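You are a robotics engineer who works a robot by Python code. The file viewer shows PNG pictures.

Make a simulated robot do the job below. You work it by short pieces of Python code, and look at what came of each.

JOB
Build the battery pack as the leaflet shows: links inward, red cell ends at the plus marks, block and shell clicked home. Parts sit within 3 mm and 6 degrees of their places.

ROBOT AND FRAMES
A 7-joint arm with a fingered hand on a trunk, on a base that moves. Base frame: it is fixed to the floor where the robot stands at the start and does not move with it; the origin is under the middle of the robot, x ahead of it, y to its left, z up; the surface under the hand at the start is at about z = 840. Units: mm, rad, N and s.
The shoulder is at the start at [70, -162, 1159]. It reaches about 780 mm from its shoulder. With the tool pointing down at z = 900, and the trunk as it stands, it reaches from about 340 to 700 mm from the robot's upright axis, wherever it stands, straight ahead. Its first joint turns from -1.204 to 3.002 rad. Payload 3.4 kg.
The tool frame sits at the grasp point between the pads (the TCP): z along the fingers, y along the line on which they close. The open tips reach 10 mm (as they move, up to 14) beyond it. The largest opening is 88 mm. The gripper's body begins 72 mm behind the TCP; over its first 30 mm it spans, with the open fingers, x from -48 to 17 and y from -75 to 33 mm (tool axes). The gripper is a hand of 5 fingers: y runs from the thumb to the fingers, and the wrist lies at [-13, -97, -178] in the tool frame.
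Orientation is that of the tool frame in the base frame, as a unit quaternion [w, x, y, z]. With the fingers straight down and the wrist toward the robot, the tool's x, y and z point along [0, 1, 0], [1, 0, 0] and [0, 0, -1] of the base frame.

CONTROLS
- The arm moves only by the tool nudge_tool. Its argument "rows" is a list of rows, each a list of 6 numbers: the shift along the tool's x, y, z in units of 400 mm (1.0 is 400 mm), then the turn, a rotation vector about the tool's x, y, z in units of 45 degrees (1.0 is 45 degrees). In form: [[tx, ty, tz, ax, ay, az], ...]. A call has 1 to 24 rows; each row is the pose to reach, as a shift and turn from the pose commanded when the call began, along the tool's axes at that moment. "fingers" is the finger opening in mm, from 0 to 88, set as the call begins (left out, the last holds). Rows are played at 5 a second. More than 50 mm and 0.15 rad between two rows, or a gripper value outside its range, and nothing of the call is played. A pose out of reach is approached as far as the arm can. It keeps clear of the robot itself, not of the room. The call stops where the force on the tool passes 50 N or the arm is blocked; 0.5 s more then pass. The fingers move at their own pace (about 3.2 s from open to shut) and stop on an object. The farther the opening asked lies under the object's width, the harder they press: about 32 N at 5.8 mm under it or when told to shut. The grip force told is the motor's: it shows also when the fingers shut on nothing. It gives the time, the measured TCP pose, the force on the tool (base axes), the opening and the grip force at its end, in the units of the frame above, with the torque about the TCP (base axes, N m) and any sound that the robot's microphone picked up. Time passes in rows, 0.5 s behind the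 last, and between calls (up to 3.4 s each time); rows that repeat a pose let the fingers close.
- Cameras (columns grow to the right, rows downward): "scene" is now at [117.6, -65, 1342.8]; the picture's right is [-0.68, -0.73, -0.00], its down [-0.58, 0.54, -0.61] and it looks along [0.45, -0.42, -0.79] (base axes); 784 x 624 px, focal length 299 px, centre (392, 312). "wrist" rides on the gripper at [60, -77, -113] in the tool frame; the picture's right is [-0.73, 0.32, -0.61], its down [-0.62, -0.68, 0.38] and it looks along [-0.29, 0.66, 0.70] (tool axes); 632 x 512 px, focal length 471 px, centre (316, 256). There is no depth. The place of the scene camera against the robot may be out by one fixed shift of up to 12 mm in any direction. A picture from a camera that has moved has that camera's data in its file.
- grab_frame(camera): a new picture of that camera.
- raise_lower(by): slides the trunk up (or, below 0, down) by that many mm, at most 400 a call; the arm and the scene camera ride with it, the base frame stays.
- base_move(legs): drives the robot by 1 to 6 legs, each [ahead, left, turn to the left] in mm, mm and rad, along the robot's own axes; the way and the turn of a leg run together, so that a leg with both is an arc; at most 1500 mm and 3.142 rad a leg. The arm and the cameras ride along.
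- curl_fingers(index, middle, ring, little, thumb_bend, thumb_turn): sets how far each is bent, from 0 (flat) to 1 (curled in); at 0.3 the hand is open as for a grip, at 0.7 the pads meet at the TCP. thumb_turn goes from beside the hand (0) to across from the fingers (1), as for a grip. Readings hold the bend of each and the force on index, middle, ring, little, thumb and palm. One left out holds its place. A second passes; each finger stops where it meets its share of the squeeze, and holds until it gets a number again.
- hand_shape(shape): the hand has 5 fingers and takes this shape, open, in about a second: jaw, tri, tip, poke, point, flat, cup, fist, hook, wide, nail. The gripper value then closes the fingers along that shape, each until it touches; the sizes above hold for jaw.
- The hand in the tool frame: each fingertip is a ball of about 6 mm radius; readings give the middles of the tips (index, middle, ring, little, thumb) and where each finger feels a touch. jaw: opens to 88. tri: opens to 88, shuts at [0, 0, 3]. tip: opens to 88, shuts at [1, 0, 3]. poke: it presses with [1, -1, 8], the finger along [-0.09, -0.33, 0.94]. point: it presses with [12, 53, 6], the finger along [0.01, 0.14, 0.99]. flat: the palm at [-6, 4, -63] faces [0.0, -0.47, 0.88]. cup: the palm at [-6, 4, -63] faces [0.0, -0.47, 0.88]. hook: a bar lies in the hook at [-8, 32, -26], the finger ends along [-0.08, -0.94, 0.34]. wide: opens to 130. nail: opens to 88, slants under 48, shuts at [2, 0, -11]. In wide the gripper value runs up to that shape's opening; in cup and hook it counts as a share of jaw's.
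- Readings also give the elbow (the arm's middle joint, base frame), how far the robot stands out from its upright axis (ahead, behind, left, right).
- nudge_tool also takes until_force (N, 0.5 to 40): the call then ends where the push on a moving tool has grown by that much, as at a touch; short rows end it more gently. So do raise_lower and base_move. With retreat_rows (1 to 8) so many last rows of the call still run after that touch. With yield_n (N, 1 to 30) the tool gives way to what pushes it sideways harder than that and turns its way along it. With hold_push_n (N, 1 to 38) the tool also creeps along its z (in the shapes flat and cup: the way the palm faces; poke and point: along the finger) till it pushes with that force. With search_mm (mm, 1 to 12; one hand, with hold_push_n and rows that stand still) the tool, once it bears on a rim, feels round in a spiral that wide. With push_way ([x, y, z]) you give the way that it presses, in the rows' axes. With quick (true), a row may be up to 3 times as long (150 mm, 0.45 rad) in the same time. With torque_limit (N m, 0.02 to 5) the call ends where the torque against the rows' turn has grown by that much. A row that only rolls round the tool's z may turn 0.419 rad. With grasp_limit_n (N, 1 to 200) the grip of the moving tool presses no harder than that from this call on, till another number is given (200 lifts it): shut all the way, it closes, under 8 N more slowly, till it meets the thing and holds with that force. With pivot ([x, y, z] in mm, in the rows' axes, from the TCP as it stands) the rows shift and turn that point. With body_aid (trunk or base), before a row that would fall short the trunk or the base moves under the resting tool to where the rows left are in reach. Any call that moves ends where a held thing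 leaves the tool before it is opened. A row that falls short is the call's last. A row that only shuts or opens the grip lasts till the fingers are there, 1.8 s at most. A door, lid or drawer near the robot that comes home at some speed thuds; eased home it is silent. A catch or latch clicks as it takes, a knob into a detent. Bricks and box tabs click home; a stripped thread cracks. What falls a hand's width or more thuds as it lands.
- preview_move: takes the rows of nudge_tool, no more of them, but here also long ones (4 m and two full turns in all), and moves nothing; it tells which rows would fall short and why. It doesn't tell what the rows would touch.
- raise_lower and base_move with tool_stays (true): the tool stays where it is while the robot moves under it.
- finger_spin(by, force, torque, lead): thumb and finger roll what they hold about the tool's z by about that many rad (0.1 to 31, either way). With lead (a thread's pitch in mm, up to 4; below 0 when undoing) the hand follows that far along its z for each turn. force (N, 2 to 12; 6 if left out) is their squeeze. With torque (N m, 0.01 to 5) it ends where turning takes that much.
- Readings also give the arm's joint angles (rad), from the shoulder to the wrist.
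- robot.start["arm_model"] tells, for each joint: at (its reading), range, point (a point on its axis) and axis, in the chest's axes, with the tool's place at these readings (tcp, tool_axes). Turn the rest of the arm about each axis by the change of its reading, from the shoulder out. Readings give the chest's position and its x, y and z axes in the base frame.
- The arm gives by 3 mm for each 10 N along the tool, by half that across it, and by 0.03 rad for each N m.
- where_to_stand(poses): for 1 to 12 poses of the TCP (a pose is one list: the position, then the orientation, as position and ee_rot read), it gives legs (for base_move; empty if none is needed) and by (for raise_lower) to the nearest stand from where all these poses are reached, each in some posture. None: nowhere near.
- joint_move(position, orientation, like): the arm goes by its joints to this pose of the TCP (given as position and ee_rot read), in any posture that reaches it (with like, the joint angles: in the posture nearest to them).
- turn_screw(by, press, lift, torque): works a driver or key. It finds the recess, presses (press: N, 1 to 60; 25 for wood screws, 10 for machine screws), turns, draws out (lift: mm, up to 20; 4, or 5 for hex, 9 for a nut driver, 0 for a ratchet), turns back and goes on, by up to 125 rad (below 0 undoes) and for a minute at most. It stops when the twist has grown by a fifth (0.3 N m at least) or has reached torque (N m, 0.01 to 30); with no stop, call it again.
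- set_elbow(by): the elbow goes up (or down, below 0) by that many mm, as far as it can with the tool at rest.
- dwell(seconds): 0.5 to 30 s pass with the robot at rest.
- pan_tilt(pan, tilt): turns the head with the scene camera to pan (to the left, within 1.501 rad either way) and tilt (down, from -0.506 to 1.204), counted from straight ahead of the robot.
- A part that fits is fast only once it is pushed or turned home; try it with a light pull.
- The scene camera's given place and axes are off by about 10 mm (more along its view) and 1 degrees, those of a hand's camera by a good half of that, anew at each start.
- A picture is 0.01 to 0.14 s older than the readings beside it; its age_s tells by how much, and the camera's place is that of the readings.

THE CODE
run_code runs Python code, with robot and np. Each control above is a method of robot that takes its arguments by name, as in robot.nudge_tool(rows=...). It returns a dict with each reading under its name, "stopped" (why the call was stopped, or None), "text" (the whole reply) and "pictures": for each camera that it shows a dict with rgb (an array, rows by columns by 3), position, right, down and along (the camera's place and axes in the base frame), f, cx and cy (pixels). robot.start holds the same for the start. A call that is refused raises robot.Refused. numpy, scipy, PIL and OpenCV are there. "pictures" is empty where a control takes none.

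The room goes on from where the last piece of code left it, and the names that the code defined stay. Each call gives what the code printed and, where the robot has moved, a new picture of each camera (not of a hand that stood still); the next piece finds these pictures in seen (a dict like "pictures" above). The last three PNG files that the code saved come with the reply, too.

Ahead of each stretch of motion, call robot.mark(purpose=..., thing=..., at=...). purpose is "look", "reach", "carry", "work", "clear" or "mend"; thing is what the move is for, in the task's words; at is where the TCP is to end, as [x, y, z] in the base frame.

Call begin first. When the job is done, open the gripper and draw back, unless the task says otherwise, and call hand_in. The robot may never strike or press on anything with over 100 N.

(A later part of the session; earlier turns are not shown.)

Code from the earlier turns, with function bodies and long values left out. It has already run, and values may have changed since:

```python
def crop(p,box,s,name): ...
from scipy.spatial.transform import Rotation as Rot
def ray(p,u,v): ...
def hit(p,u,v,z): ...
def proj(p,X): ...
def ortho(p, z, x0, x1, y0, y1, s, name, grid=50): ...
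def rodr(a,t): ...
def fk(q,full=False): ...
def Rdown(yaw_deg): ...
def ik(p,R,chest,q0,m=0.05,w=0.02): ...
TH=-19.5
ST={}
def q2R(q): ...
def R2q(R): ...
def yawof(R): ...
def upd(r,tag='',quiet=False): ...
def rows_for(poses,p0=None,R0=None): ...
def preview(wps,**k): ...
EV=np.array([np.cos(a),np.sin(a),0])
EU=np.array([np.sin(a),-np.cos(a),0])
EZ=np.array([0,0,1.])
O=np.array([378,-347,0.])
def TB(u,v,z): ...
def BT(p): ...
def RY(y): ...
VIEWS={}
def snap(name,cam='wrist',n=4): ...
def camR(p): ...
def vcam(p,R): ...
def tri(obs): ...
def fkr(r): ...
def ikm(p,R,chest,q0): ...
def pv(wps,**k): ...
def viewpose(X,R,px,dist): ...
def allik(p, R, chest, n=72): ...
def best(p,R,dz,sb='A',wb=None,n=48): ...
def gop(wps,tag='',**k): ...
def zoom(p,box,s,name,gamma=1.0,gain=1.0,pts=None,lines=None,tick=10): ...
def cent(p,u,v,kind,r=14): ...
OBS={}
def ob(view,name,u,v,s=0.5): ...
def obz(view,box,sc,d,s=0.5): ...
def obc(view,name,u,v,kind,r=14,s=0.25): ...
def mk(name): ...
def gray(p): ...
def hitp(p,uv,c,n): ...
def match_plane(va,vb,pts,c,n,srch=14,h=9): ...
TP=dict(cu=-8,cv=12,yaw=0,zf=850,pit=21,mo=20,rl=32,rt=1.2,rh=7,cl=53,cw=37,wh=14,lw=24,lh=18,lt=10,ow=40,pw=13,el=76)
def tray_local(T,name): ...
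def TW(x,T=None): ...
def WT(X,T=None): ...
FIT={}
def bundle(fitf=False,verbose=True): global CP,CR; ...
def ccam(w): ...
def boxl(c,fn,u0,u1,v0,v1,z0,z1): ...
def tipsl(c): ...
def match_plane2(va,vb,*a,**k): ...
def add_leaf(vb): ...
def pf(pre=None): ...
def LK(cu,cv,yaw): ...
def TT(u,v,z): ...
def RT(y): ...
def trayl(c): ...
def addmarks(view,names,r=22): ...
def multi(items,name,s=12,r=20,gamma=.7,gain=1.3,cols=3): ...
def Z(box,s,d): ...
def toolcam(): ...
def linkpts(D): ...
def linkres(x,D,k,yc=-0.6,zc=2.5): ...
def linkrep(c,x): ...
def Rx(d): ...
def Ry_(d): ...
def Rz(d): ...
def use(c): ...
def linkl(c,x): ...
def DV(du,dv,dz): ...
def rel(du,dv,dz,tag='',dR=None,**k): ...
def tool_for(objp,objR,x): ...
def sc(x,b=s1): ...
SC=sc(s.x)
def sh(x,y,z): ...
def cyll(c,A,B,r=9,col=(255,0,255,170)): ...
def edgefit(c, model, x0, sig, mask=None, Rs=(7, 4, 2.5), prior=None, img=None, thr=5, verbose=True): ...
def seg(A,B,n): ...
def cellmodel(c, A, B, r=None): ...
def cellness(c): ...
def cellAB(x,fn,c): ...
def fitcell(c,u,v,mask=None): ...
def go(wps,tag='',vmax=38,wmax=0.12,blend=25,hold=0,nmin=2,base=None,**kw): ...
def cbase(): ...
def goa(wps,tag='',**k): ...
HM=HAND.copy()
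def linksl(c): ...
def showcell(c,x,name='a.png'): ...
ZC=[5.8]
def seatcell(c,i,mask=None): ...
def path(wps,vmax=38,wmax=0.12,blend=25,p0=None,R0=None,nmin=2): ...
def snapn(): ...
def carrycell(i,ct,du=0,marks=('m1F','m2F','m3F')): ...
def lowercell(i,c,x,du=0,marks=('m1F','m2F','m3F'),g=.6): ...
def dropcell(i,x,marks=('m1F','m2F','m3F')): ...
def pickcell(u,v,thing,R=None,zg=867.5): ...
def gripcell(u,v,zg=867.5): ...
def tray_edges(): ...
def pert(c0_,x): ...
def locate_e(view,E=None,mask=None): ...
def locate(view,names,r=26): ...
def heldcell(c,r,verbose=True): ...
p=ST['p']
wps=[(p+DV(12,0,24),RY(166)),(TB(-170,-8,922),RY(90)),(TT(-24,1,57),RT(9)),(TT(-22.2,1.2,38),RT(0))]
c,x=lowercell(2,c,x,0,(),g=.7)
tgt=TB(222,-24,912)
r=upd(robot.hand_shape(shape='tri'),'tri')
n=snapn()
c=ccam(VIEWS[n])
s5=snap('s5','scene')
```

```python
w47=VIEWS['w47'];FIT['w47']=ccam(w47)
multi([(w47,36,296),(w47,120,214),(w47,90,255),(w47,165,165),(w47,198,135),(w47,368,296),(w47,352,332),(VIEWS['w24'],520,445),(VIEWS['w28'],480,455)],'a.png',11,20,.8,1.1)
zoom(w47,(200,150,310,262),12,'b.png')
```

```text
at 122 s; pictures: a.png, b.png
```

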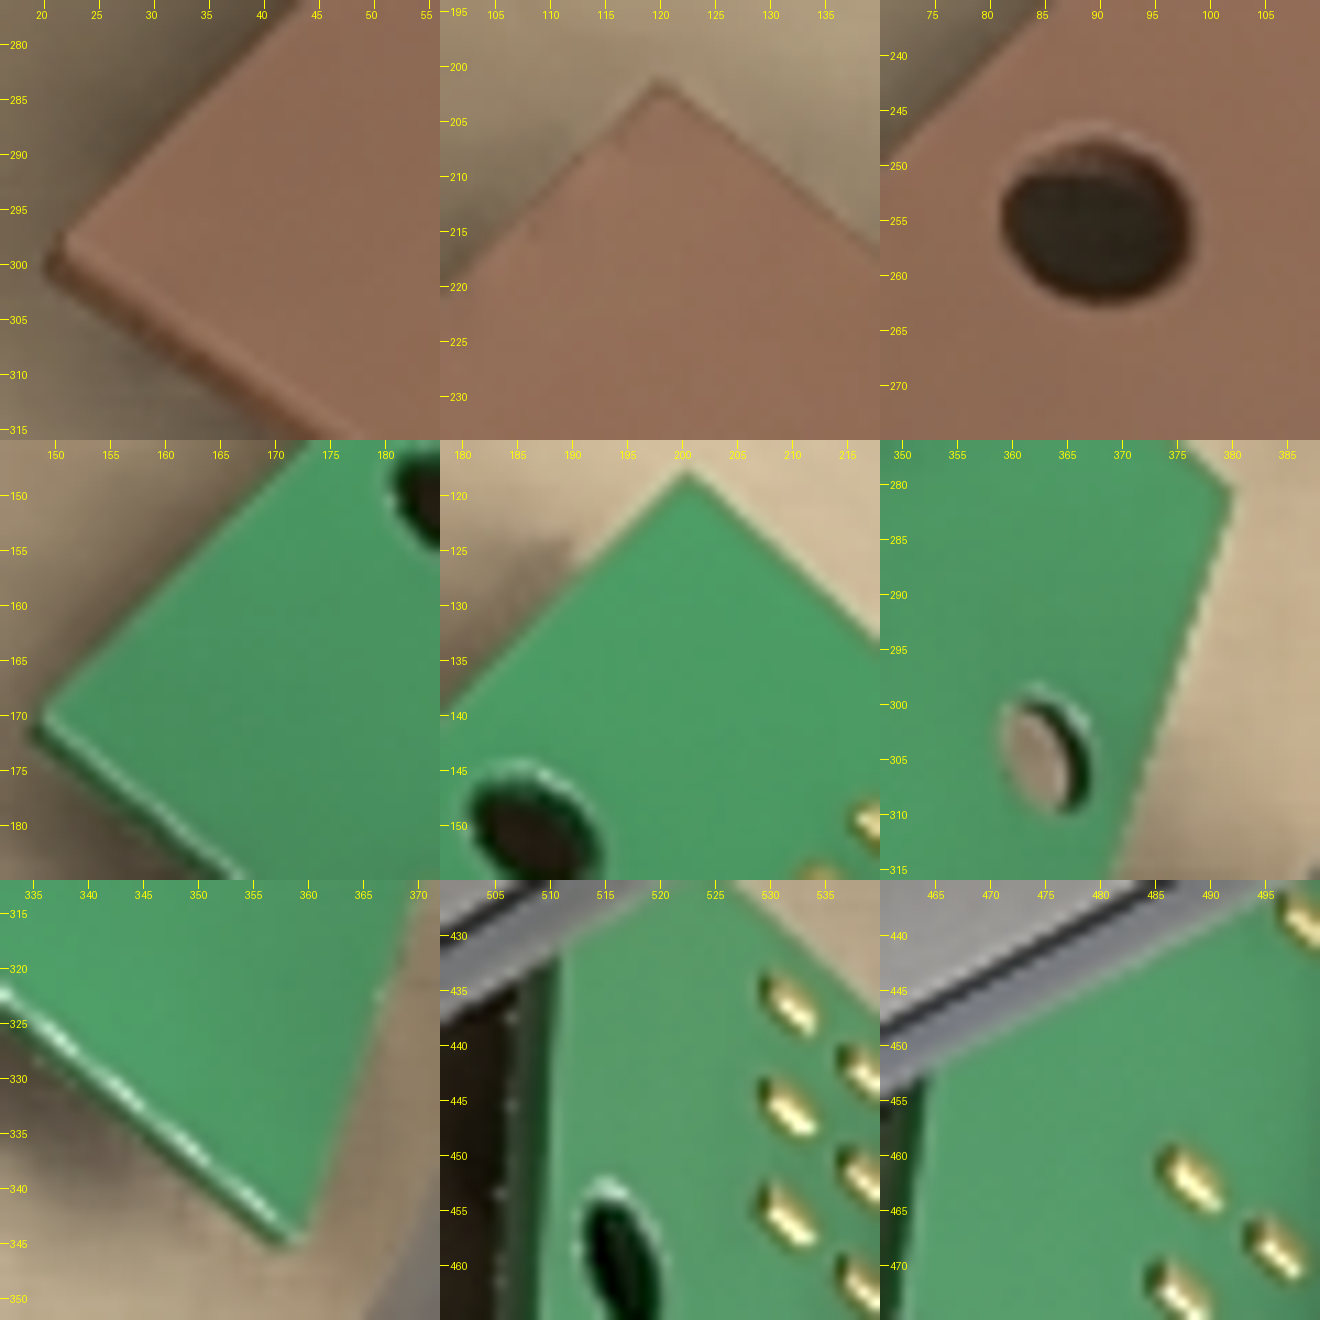

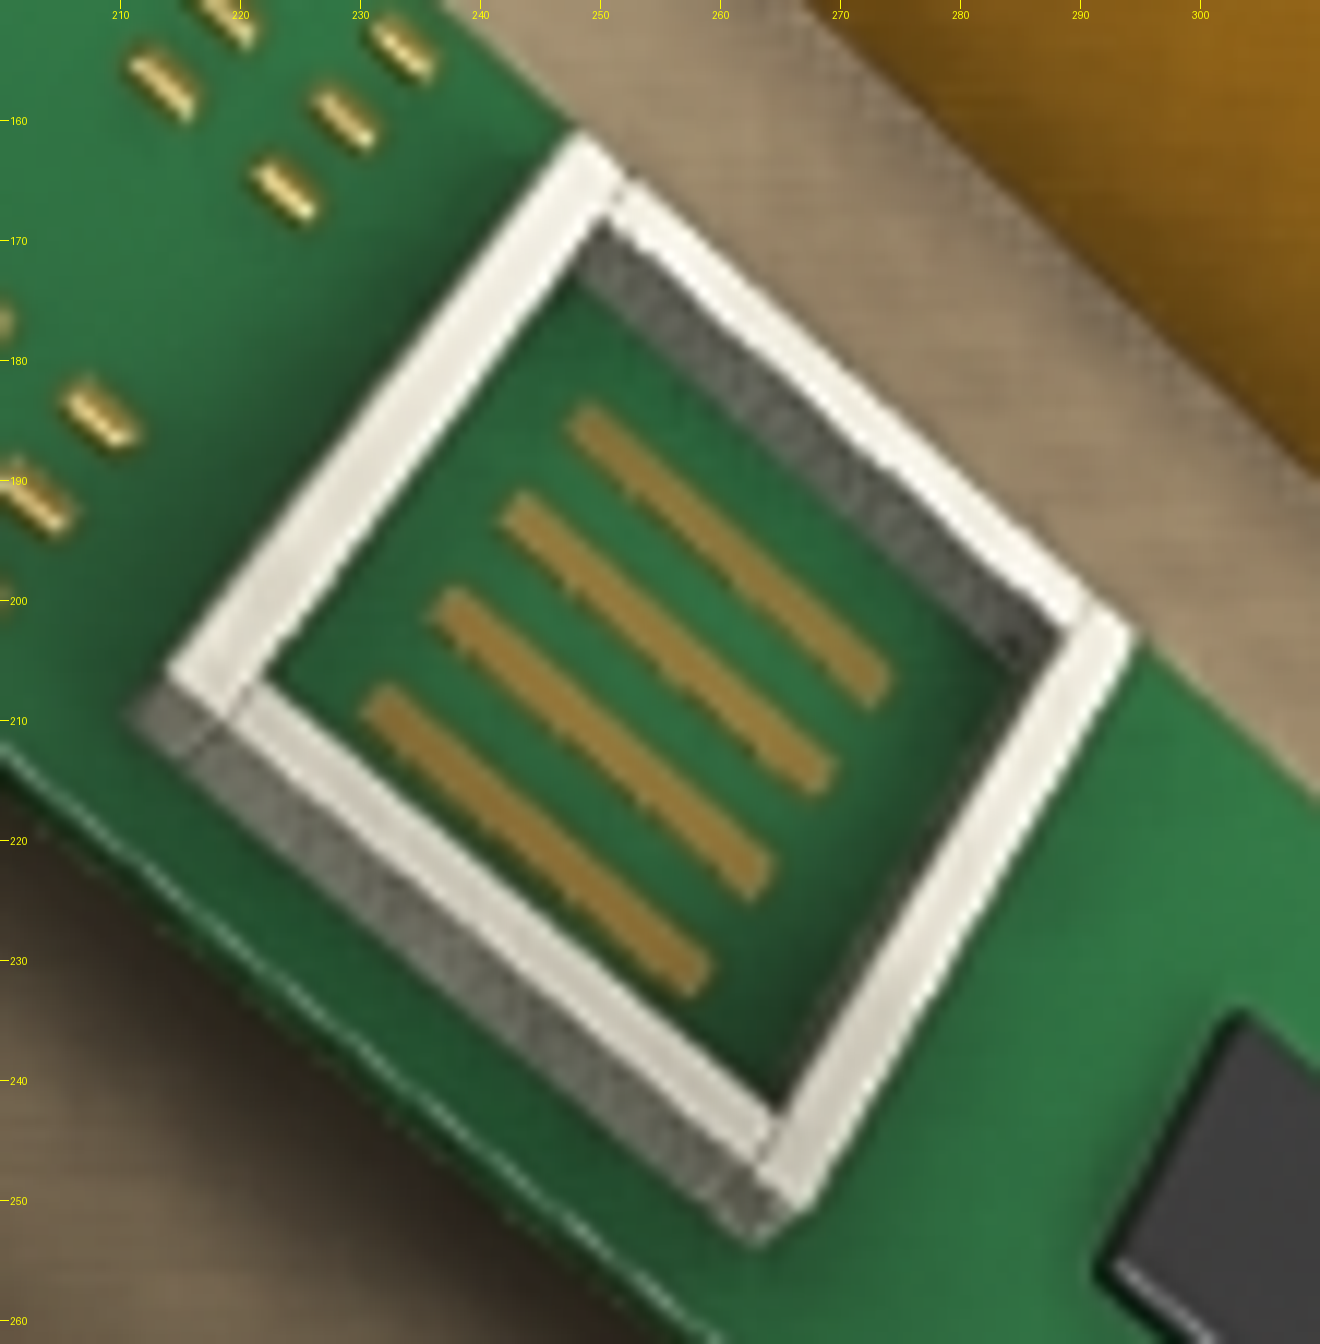

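```python
c=FIT['w47']
sh47=dict(NL=(21.6,298),FL=(120,200.8),hL=(89.8,255))
pc47=dict(NL=(148.6,170),FL=(200.5,117.3),hL=(186.5,150.7),FR=(380.4,280.3),hR=(363.2,304.4),NR=(359.5,344.9))
so47=Z((200,150),12,dict(oFL=(580,127),oFR=(1139,629),oNR=(803,1213),oNL=(163,670),iFL=(603,220),iFR=(1064,632),iNR=(781,1116),iNL=(259,673),bNL=(121,717),bNR=(756,1253)))
X,e=tri([(c,*pc47['hL']),(FIT['w24'],516.5,460.3)]);print(BT(X),e)
for z in(862,863,864,865):
    q={k:BT(hit(c,*v,z))[:2] for k,v in pc47.items()};print(z,np.linalg.norm(q['hR']-q['hL']).round(2),{k:v.round(1).tolist() for k,v in q.items()})
for z in(863,864,865): print({k:BT(hit(c,*v,z))[:2].round(1).tolist() for k,v in sh47.items()})
print({k:BT(hit(c,*v,864.3 if k[0]=='b' else 868.3))[:2].round(1).tolist() for k,v in so47.items()})
print('hole dia',np.linalg.norm(hit(c,81,255,864)-hit(c,98.6,255.5,864)))
for k,q in dict(NL=(834,629),FL=(751,538),hL=(806,575)).items(): print(k,BT(tri([(c,*sh47[k]),(SC,345+q[0]/6,200+q[1]/6)])[0]).round(1))
for k,q in dict(hL=(701,454),hR=(953,369),FL=(659,421)).items(): print(k,BT(tri([(c,*pc47[k]),(SC,345+q[0]/6,200+q[1]/6)])[0]).round(1))
```

```text
[154.32941946  48.96105729 862.45774175] [array([-0.,  0.]), array([ 0., -0.])]
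862 113.04 {'NL': [148.9, 27.6], 'FL': [148.6, 71.2], 'hL': [154.3, 49.4], 'FR': [272.6, 71.9], 'hR': [267.3, 50.0], 'NR': [273.0, 28.3]}
863 112.34 {'NL': [149.0, 26.8], 'FL': [148.7, 70.1], 'hL': [154.4, 48.5], 'FR': [272.0, 70.8], 'hR': [266.7, 49.1], 'NR': [272.4, 27.5]}
864 111.64 {'NL': [149.1, 26.0], 'FL': [148.8, 69.1], 'hL': [154.4, 47.5], 'FR': [271.3, 69.8], 'hR': [266.1, 48.1], 'NR': [271.7, 26.7]}
865 110.94 {'NL': [149.2, 25.2], 'FL': [148.8, 68.0], 'hL': [154.5, 46.6], 'FR': [270.6, 68.7], 'hR': [265.4, 47.2], 'NR': [271.0, 25.9]}
{'NL': [149.4, -43.0], 'FL': [149.6, 6.8], 'hL': [155.1, -18.2]}
{'NL': [149.5, -43.4], 'FL': [149.7, 6.1], 'hL': [155.2, -18.7]}
{'NL': [149.6, -43.7], 'FL': [149.8, 5.4], 'hL': [155.2, -19.2]}
{'oFL': [177.3, 64.7], 'oFR': [207.0, 65.1], 'oNR': [207.3, 30.2], 'oNL': [177.4, 30.1], 'iFL': [180.2, 61.7], 'iFR': [204.4, 62.0], 'iNR': [204.7, 33.0], 'iNL': [180.1, 32.9], 'bNL': [177.7, 30.6], 'bNR': [207.7, 30.6]}
hole dia 5.634920076656393
NL [149.5 -43.6 865. ]
FL [149.5   7.2 861.3]
hL [155.2 -18.7 864.4]
hL [154.4  48.8 863. ]
hR [264.8  46.6 866.5]
FL [148.8  69.8 863.7]
at 122 s; pictures: none, as the robot has not moved
```

```python
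tgt=TB(211.2,-18.2,865.4)
robot.mark(purpose='reach',thing='insulating sheet',at=list(tgt))
r=goa([(tgt+[0,0,24],RY(.3),9),(tgt+[0,0,13],RY(.3),7)],'near sheet',blend=8,fingers=58);print(r['fingertips'])
n=snapn();c=ccam(VIEWS[n]);print(n,BT(c['tp']))
def circ(x,y,z,r,n=16): a=np.linspace(0,2*np.pi,n,endpoint=False);return np.stack([x+r*np.cos(a),y+r*np.sin(a),z+0*a],1)
def rect(u0,u1,v0,v1,z,step=3,m=1.):
    n=lambda a,b:max(3,int(abs(b-a)/step))
    return [seg((u0+m,v0,z),(u1-m,v0,z),n(u0,u1)),seg((u0+m,v1,z),(u1-m,v1,z),n(u0,u1)),seg((u0,v0+m,z),(u0,v1-m,z),n(v0,v1)),seg((u1,v0+m,z),(u1,v1-m,z),n(v0,v1))]
def objR(x): return Rot.from_euler('ZYX',x[3:6],degrees=True).as_matrix()
def TBv(P_): P_=np.asarray(P_,float);return O+P_[...,0:1]*EU+P_[...,1:2]*EV+P_[...,2:3]*EZ
def objmodel(c,E,x,fr): R=objR(x);return [proj(c,fr(x[:3]+e@R.T)) for e in E]
SHE=rect(-61.7,61.7,-24.9,24.9,0)+[circ(-56.2,0,0,2.87),circ(56.2,0,0,2.87)]
SHE[0][:,2]=-1.5
x47=edgefit(FIT['w47'],lambda x:objmodel(FIT['w47'],SHE,x,TBv),[211.2,-17.9,863,.3,0,0],np.array([3,3,3,2,.1,.1]),mask=HM)
x=edgefit(c,lambda x:objmodel(c,SHE,x,TBv),[211.2,-17.9,863,.3,0,0],np.array([3,3,3,2,.1,.1]),mask=HM)
zoom(c,(0,60,480,512),3,'a.png',0.8,1.1,lines=objmodel(c,SHE,x,TBv)+tipsl(c),tick=20)
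```

```text
#59 near sheet t=123.4 p [290.3, -541.4, 879.2] yaw 0.5 zax [ 0.003 -0.005 -1.   ] F [-0.2, 0.5, 0.4] M [-0.04, -0.01, 0.02] w 59.6 gf 0.1 ff [0.0, 0.0, 0.0, 0.0, 0.0, 0.1] q [1.173, 1.59, -2.272, 1.515, -0.846, -0.199, 2.69] chest 1310.5 STOP: None
    {"joints allow a turn about the tool's z of": [0.0, 0.0]}
[[6.9, 34.7, 3.5], [-6.7, 35.0, 4.5], [-20.6, -6.5, -46.1], [-30.6, -7.1, -51.8], [-0.4, -35.9, 3.0]]
w48 [212.24974242 -17.49347426 878.85327088]
edgefit [211.22 -18.17 862.33  -0.5    0.01   0.01] sd [0.05 0.12 0.25 0.08 0.1  0.1 ] n 96 inl 94
edgefit [211.51 -17.33 861.41  -0.43  -0.01   0.01] sd [0.04 0.14 0.23 0.09 0.09 0.1 ] n 77 inl 76
at 123 s; pictures: scene, wrist, a.png
```

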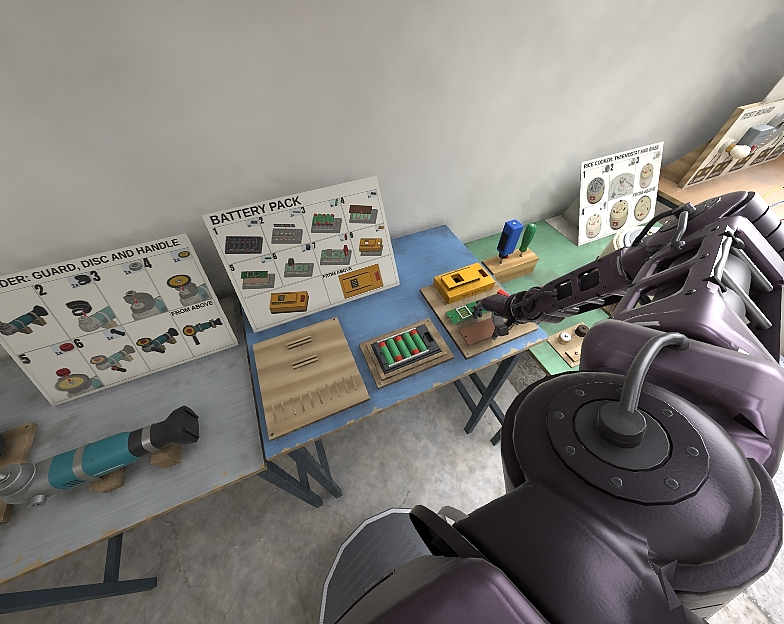

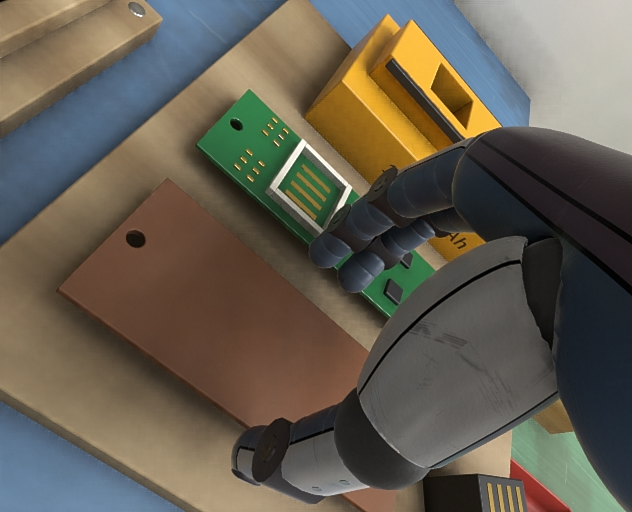

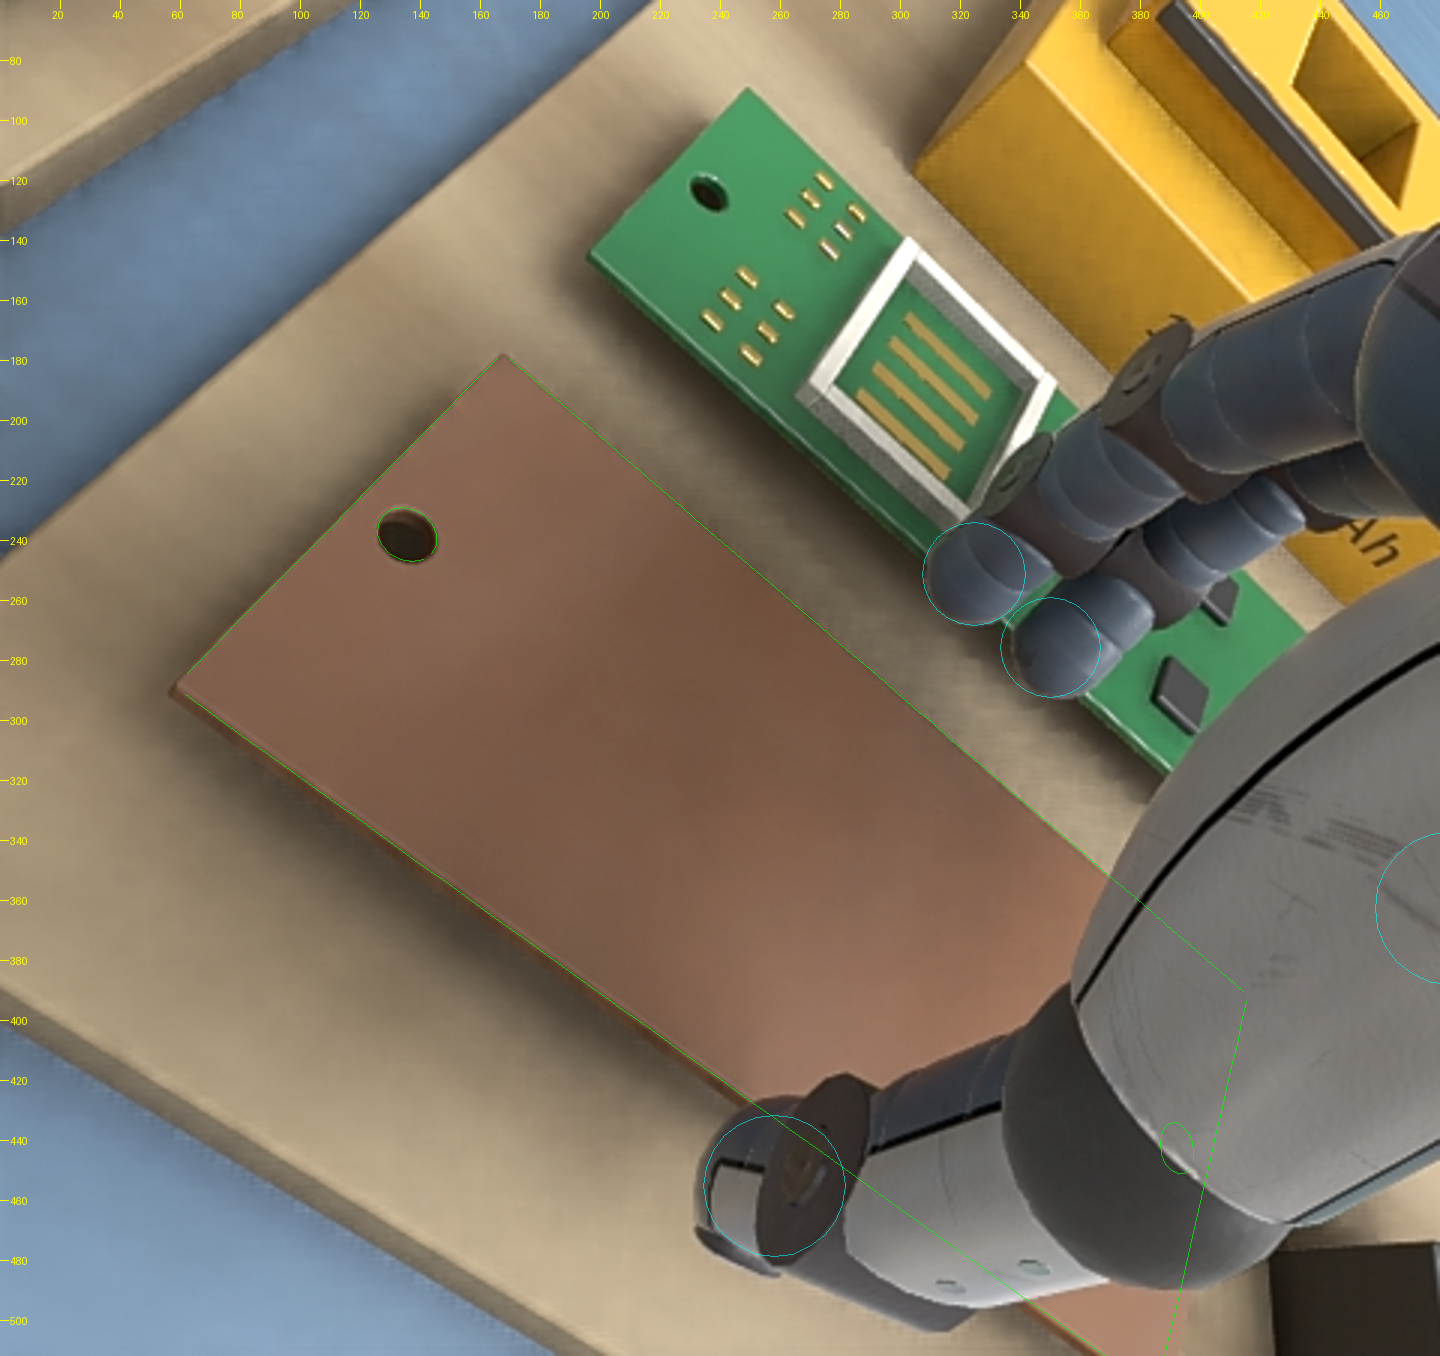

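```python
w48=VIEWS['w48'];FIT['w48']=c
for k,v in sh47.items(): ob('w47','S_'+k,*v,.35)
for k,v in pc47.items(): ob('w47','P_'+k,*v,.35)
for k in('oFL','oFR','oNL','iFL','iNL'): ob('w47','P_'+k,*so47[k],.4)
obz('w48',(0,60),3,dict(S_NL=(176,683),S_FL=(503,352),S_hL=(406.5,535),P_NL=(587,253),P_FL=(748,86),P_hL=(709,192),P_oFL=(909,235),P_oFR=(1058,381),P_oNL=(807,380),P_iFL=(919,260),P_iNL=(833,384)),.4)
ob('w24','P_hL',516.5,460.3,.5)
print(obc('w47','scrFR',99,49,'grey',11,.4),obc('w48','scrFR',136,9,'grey',12,.5),obc('w4','scrFR',336,372,'grey',8,.4))
for v in list(OBS):
    if v in('w9','w10','w12','w17','w19','w25','w30','w35','w3','w29','w16'): OBS.pop(v)
bundle(verbose=False);pf('S_');pf('P_');pf('scr');print(BT(FIT['w48']['tp']),BT(FIT['w47']['tp']))
print(ST['r']['elbow'])
print(pv([(TB(211.2,-18,864.5),RY(-.4)),(TB(211,-18,905),RY(-.4)),(TT(0,0,50),RT(0)),(TT(0,0,27),RT(0))],vmax=15))
```

```text
(99.48447238690085, 49.18154168792812) (137.00701856352123, 9.547693747824974) (336.1630680484768, 372.13469051196375)
cost 241 n 443 mount [-3.71  2.39  4.99  4.83 -8.63 -6.43 -0.  ] sd [0.29 0.3  0.65 1.38 1.09 1.79 0.01]
{'cu': '-3.04±0.15', 'cv': '12.99±0.16', 'yaw': '0.33±0.10', 'zf': '856.37±0.67', 'pit': '21.64±0.04', 'mo': '20.40±0.04', 'rl': '32.88±0.07', 'rt': '1.11±0.04', 'rh': '8.89±0.10', 'cl': '52.75±0.11', 'cw': '37.03±0.09', 'wh': '13.88±0.12', 'lw': '25.82±0.08', 'lh': '18.32±0.14', 'lt': '9.55±0.11', 'ow': '40.11±0.21', 'pw': '15.47±0.15', 'el': '76.97±0.17'}
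{'S_NL': [149.6, -44.4, 866.4], 'S_FL': [149.7, 5.9, 864.1], 'S_hL': [155.1, -18.9, 864.2]}
{'P_hL': [154.3, 48.5, 863.0], 'P_NL': [148.6, 29.9, 859.1], 'P_FL': [148.6, 71.2, 862.2], 'P_oFL': [177.5, 65.9, 867.3], 'P_oFR': [207.7, 67.2, 866.4], 'P_oNL': [177.6, 31.8, 866.4], 'P_iFL': [180.2, 60.6, 869.5], 'P_iNL': [180.5, 34.5, 866.4]}
{'scrFR': [97.3, 70.6, 851.9]}
[212.27278418 -17.63833958 878.97428412] [220.05600352 -24.14010296 915.28913377]
[76.5, -470.8, 1288.6]
every row is in reach
at 123 s; pictures: scene, wrist
```

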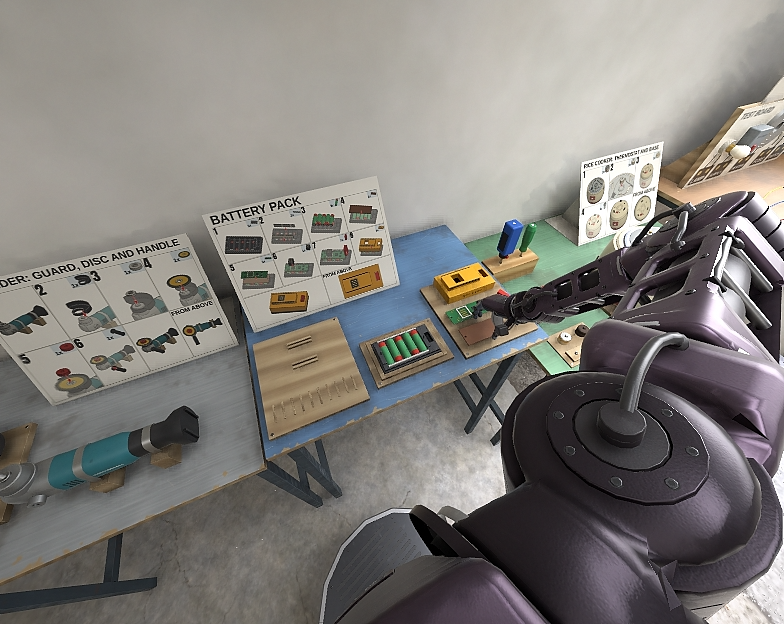

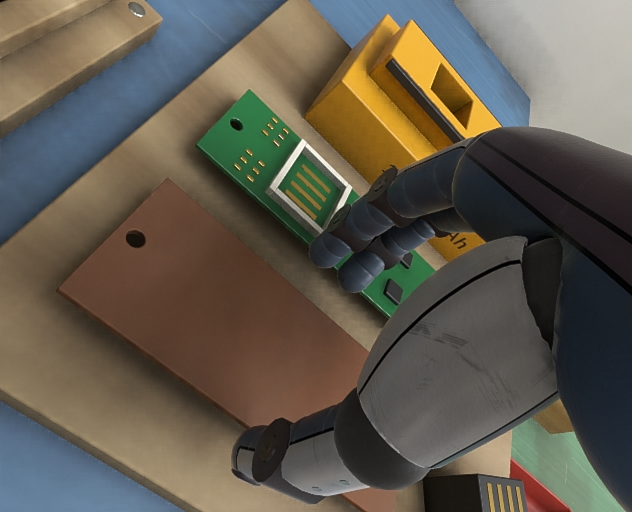

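```python
tgt=TB(211.3,-18.4,865.2)
robot.mark(purpose='reach',thing='insulating sheet',at=list(tgt))
r=goa([(tgt,RY(-.4))],'at sheet',vmax=5)
n=snapn();c=ccam(VIEWS[n]);print(n,BT(c['tp']))
SHE[0][:,2]=-0.3
x=edgefit(c,lambda x:objmodel(c,SHE,x,TBv),[211.2,-18.3,863,-.4,0,0],np.array([3,3,.4,2,.1,.1]),mask=HM)
e=np.array([x[0],x[1],865.3])-BT(c['tp']);print('err',e)
if abs(e[2])>1.1 or abs(e[1])>2.5: rel(*(e*.55),'centre')
r=rel(0,0,0,'grip',fingers=0,grasp_limit_n=9);print(r['fingertips'])
n=snapn();c=ccam(VIEWS[n]);print(n,BT(c['tp']))
x=edgefit(c,lambda x:objmodel(c,SHE,x,TBv),x,np.array([3,3,1,2,1,1]),mask=HM)
zoom(c,(0,60,480,512),3,'a.png',0.8,1.1,lines=objmodel(c,SHE,x,TBv)+tipsl(c),tick=20)
```

```text
#60 at sheet t=125.4 p [288.6, -539.9, 866.5] yaw -0.5 zax [ 0.004 -0.002 -1.   ] F [-0.1, 0.1, -0.4] M [0.03, 0.02, 0.02] w 59.6 gf 0.0 ff [0.1, 0.0, 0.0, 0.1, 0.1, 0.1] q [1.136, 1.541, -2.297, 1.484, -0.923, -0.251, 2.824] chest 1310.5 STOP: None
    {"joints allow a turn about the tool's z of": [0.0, 0.0]}
w49 [211.30862725 -20.08403823 865.99451907]
edgefit [211.1  -19.96 863.56  -0.59   0.05   0.04] sd [0.04 0.13 0.18 0.09 0.09 0.1 ] n 74 inl 73
err [-0.20590461  0.12881644 -0.69451907]
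#61 grip t=127.4 p [288.4, -539.9, 866.4] yaw -0.5 zax [ 0.001 -0.002 -1.   ] F [-0.6, -0.1, 0.5] M [-0.02, 0.03, -0.02] w 44.1 gf 8.9 ff [4.5, 4.3, 0.1, 0.0, 8.7, 0.0] q [1.136, 1.541, -2.297, 1.484, -0.923, -0.251, 2.824] chest 1310.5 STOP: None
    {'mean force': [0.08, 0.11, 0.05], 'touch': [[7.8, 23.4, 2.3], [-7.5, 23.4, 3.0], None, None, [0.7, -26.5, 2.0]], "joints allow a turn about the tool's z of": [0.0, 0.0]}
[[8.4, 26.7, 2.6], [-7.4, 27.2, 3.3], [-21.1, -6.0, -51.3], [-30.5, -7.1, -56.2], [0.0, -30.9, 2.4]]
w50 [211.41517659 -20.29613649 865.83977397]
edgefit [210.85 -21.84 864.     0.39  -0.29   0.52] sd [0.04 0.34 0.59 0.16 0.25 0.49] n 76 inl 73
at 127 s; pictures: scene, wrist, a.png
```

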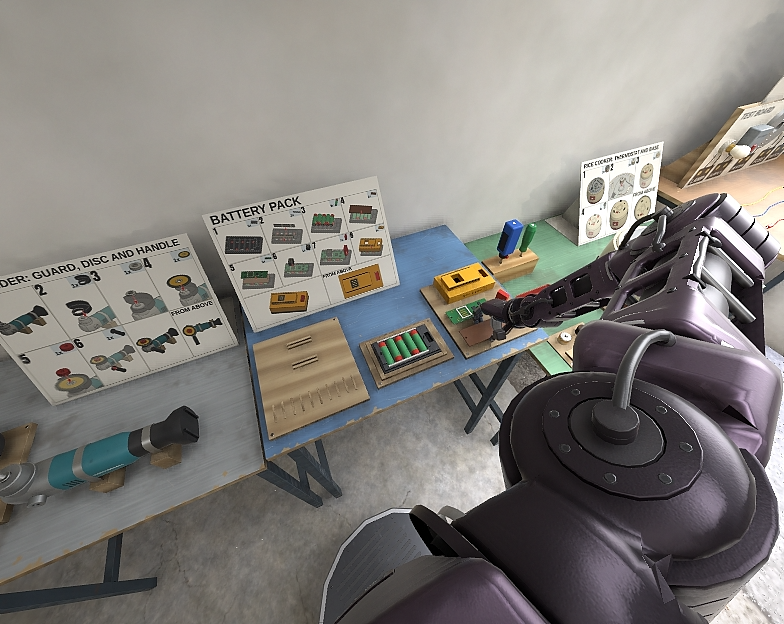

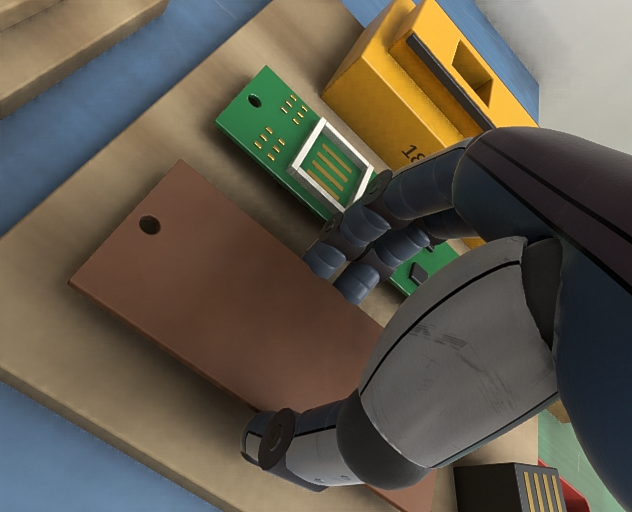

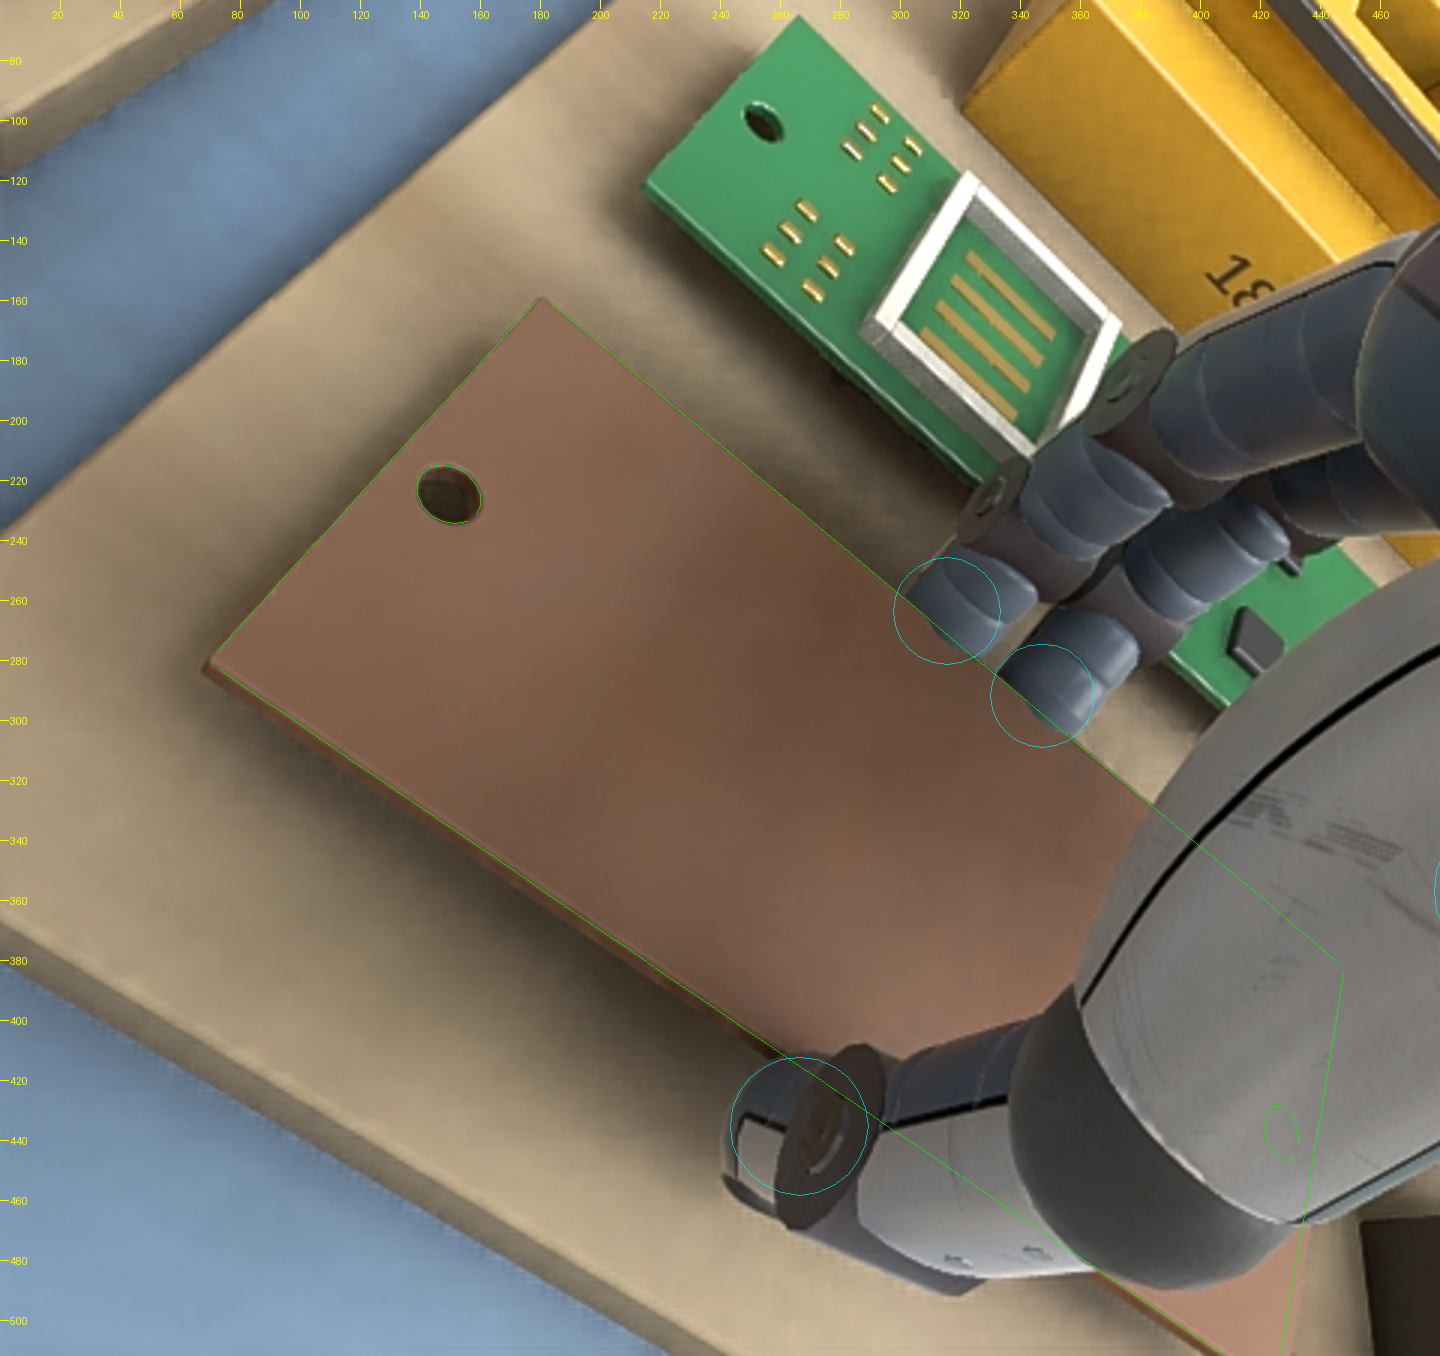

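```python
tgt=TT(0.4,1.5,38.5)
robot.mark(purpose='carry',thing='insulating sheet onto the pins',at=list(TT(0.4,1.5,27)))
p=ST['p']
r=goa([(p+[0,0,14],ST['R'],8),(p+DV(-10,2,46),RT(0),18),(tgt+DV(12,0,15),RT(0),28),(tgt,RT(0),9)],'sheet over pins',blend=13);print(r['fingertips'])
n=snapn();c=ccam(VIEWS[n]);print(n,WT(c['tp']))
def pinl(c): return [dict(c=(0,255,255,200),l=proj(c,TW(np.vstack([circ(s*PU,0,z,rr),circ(s*PU,0,z,rr)[:1]])))) for s in(-1,1) for z,rr in((18.3,2.3),(29.5,1.4))]
PU=56.3
zoom(c,(0,60,480,512),3,'a.png',0.7,1.2,lines=trayl(c)+pinl(c),tick=20)
multi([(VIEWS['w11'],75,321),(VIEWS['w24'],82,164),(VIEWS['w33'],142,242),(VIEWS['w40'],272,315),(VIEWS['w19'],66,331),(VIEWS['w30'],334,368),(VIEWS['w4'],151,119),(VIEWS['w4'],255,329),(VIEWS['w40'],500,490)],'b.png',10,22,.6,1.5)
```

```text
#62 sheet over pins t=130.9 p [391.9, -346.1, 894.6] yaw 0.3 zax [-0.002  0.003 -1.   ] F [-0.1, -0.3, 0.2] M [-0.01, -0.02, 0.02] w 43.9 gf 8.8 ff [4.7, 4.2, 0.0, 0.0, 9.0, 0.0] q [0.845, 1.332, -1.667, 1.957, 0.187, -0.831, 1.714] chest 1311.5 STOP: None
    {'touch': [[8.3, 23.1, 3.4], [-7.5, 23.2, 2.9], None, None, [1.7, -26.5, 1.9]], "joints allow a turn about the tool's z of": [0.698, -0.698]}
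[[8.4, 26.7, 2.6], [-7.4, 27.2, 3.3], [-20.4, -5.1, -55.1], [-31.0, -5.3, -59.5], [0.8, -30.1, 2.2]]
w51 [-1.8101802   0.76527874 38.92814728]
at 131 s; pictures: scene, wrist, a.png, b.png
```

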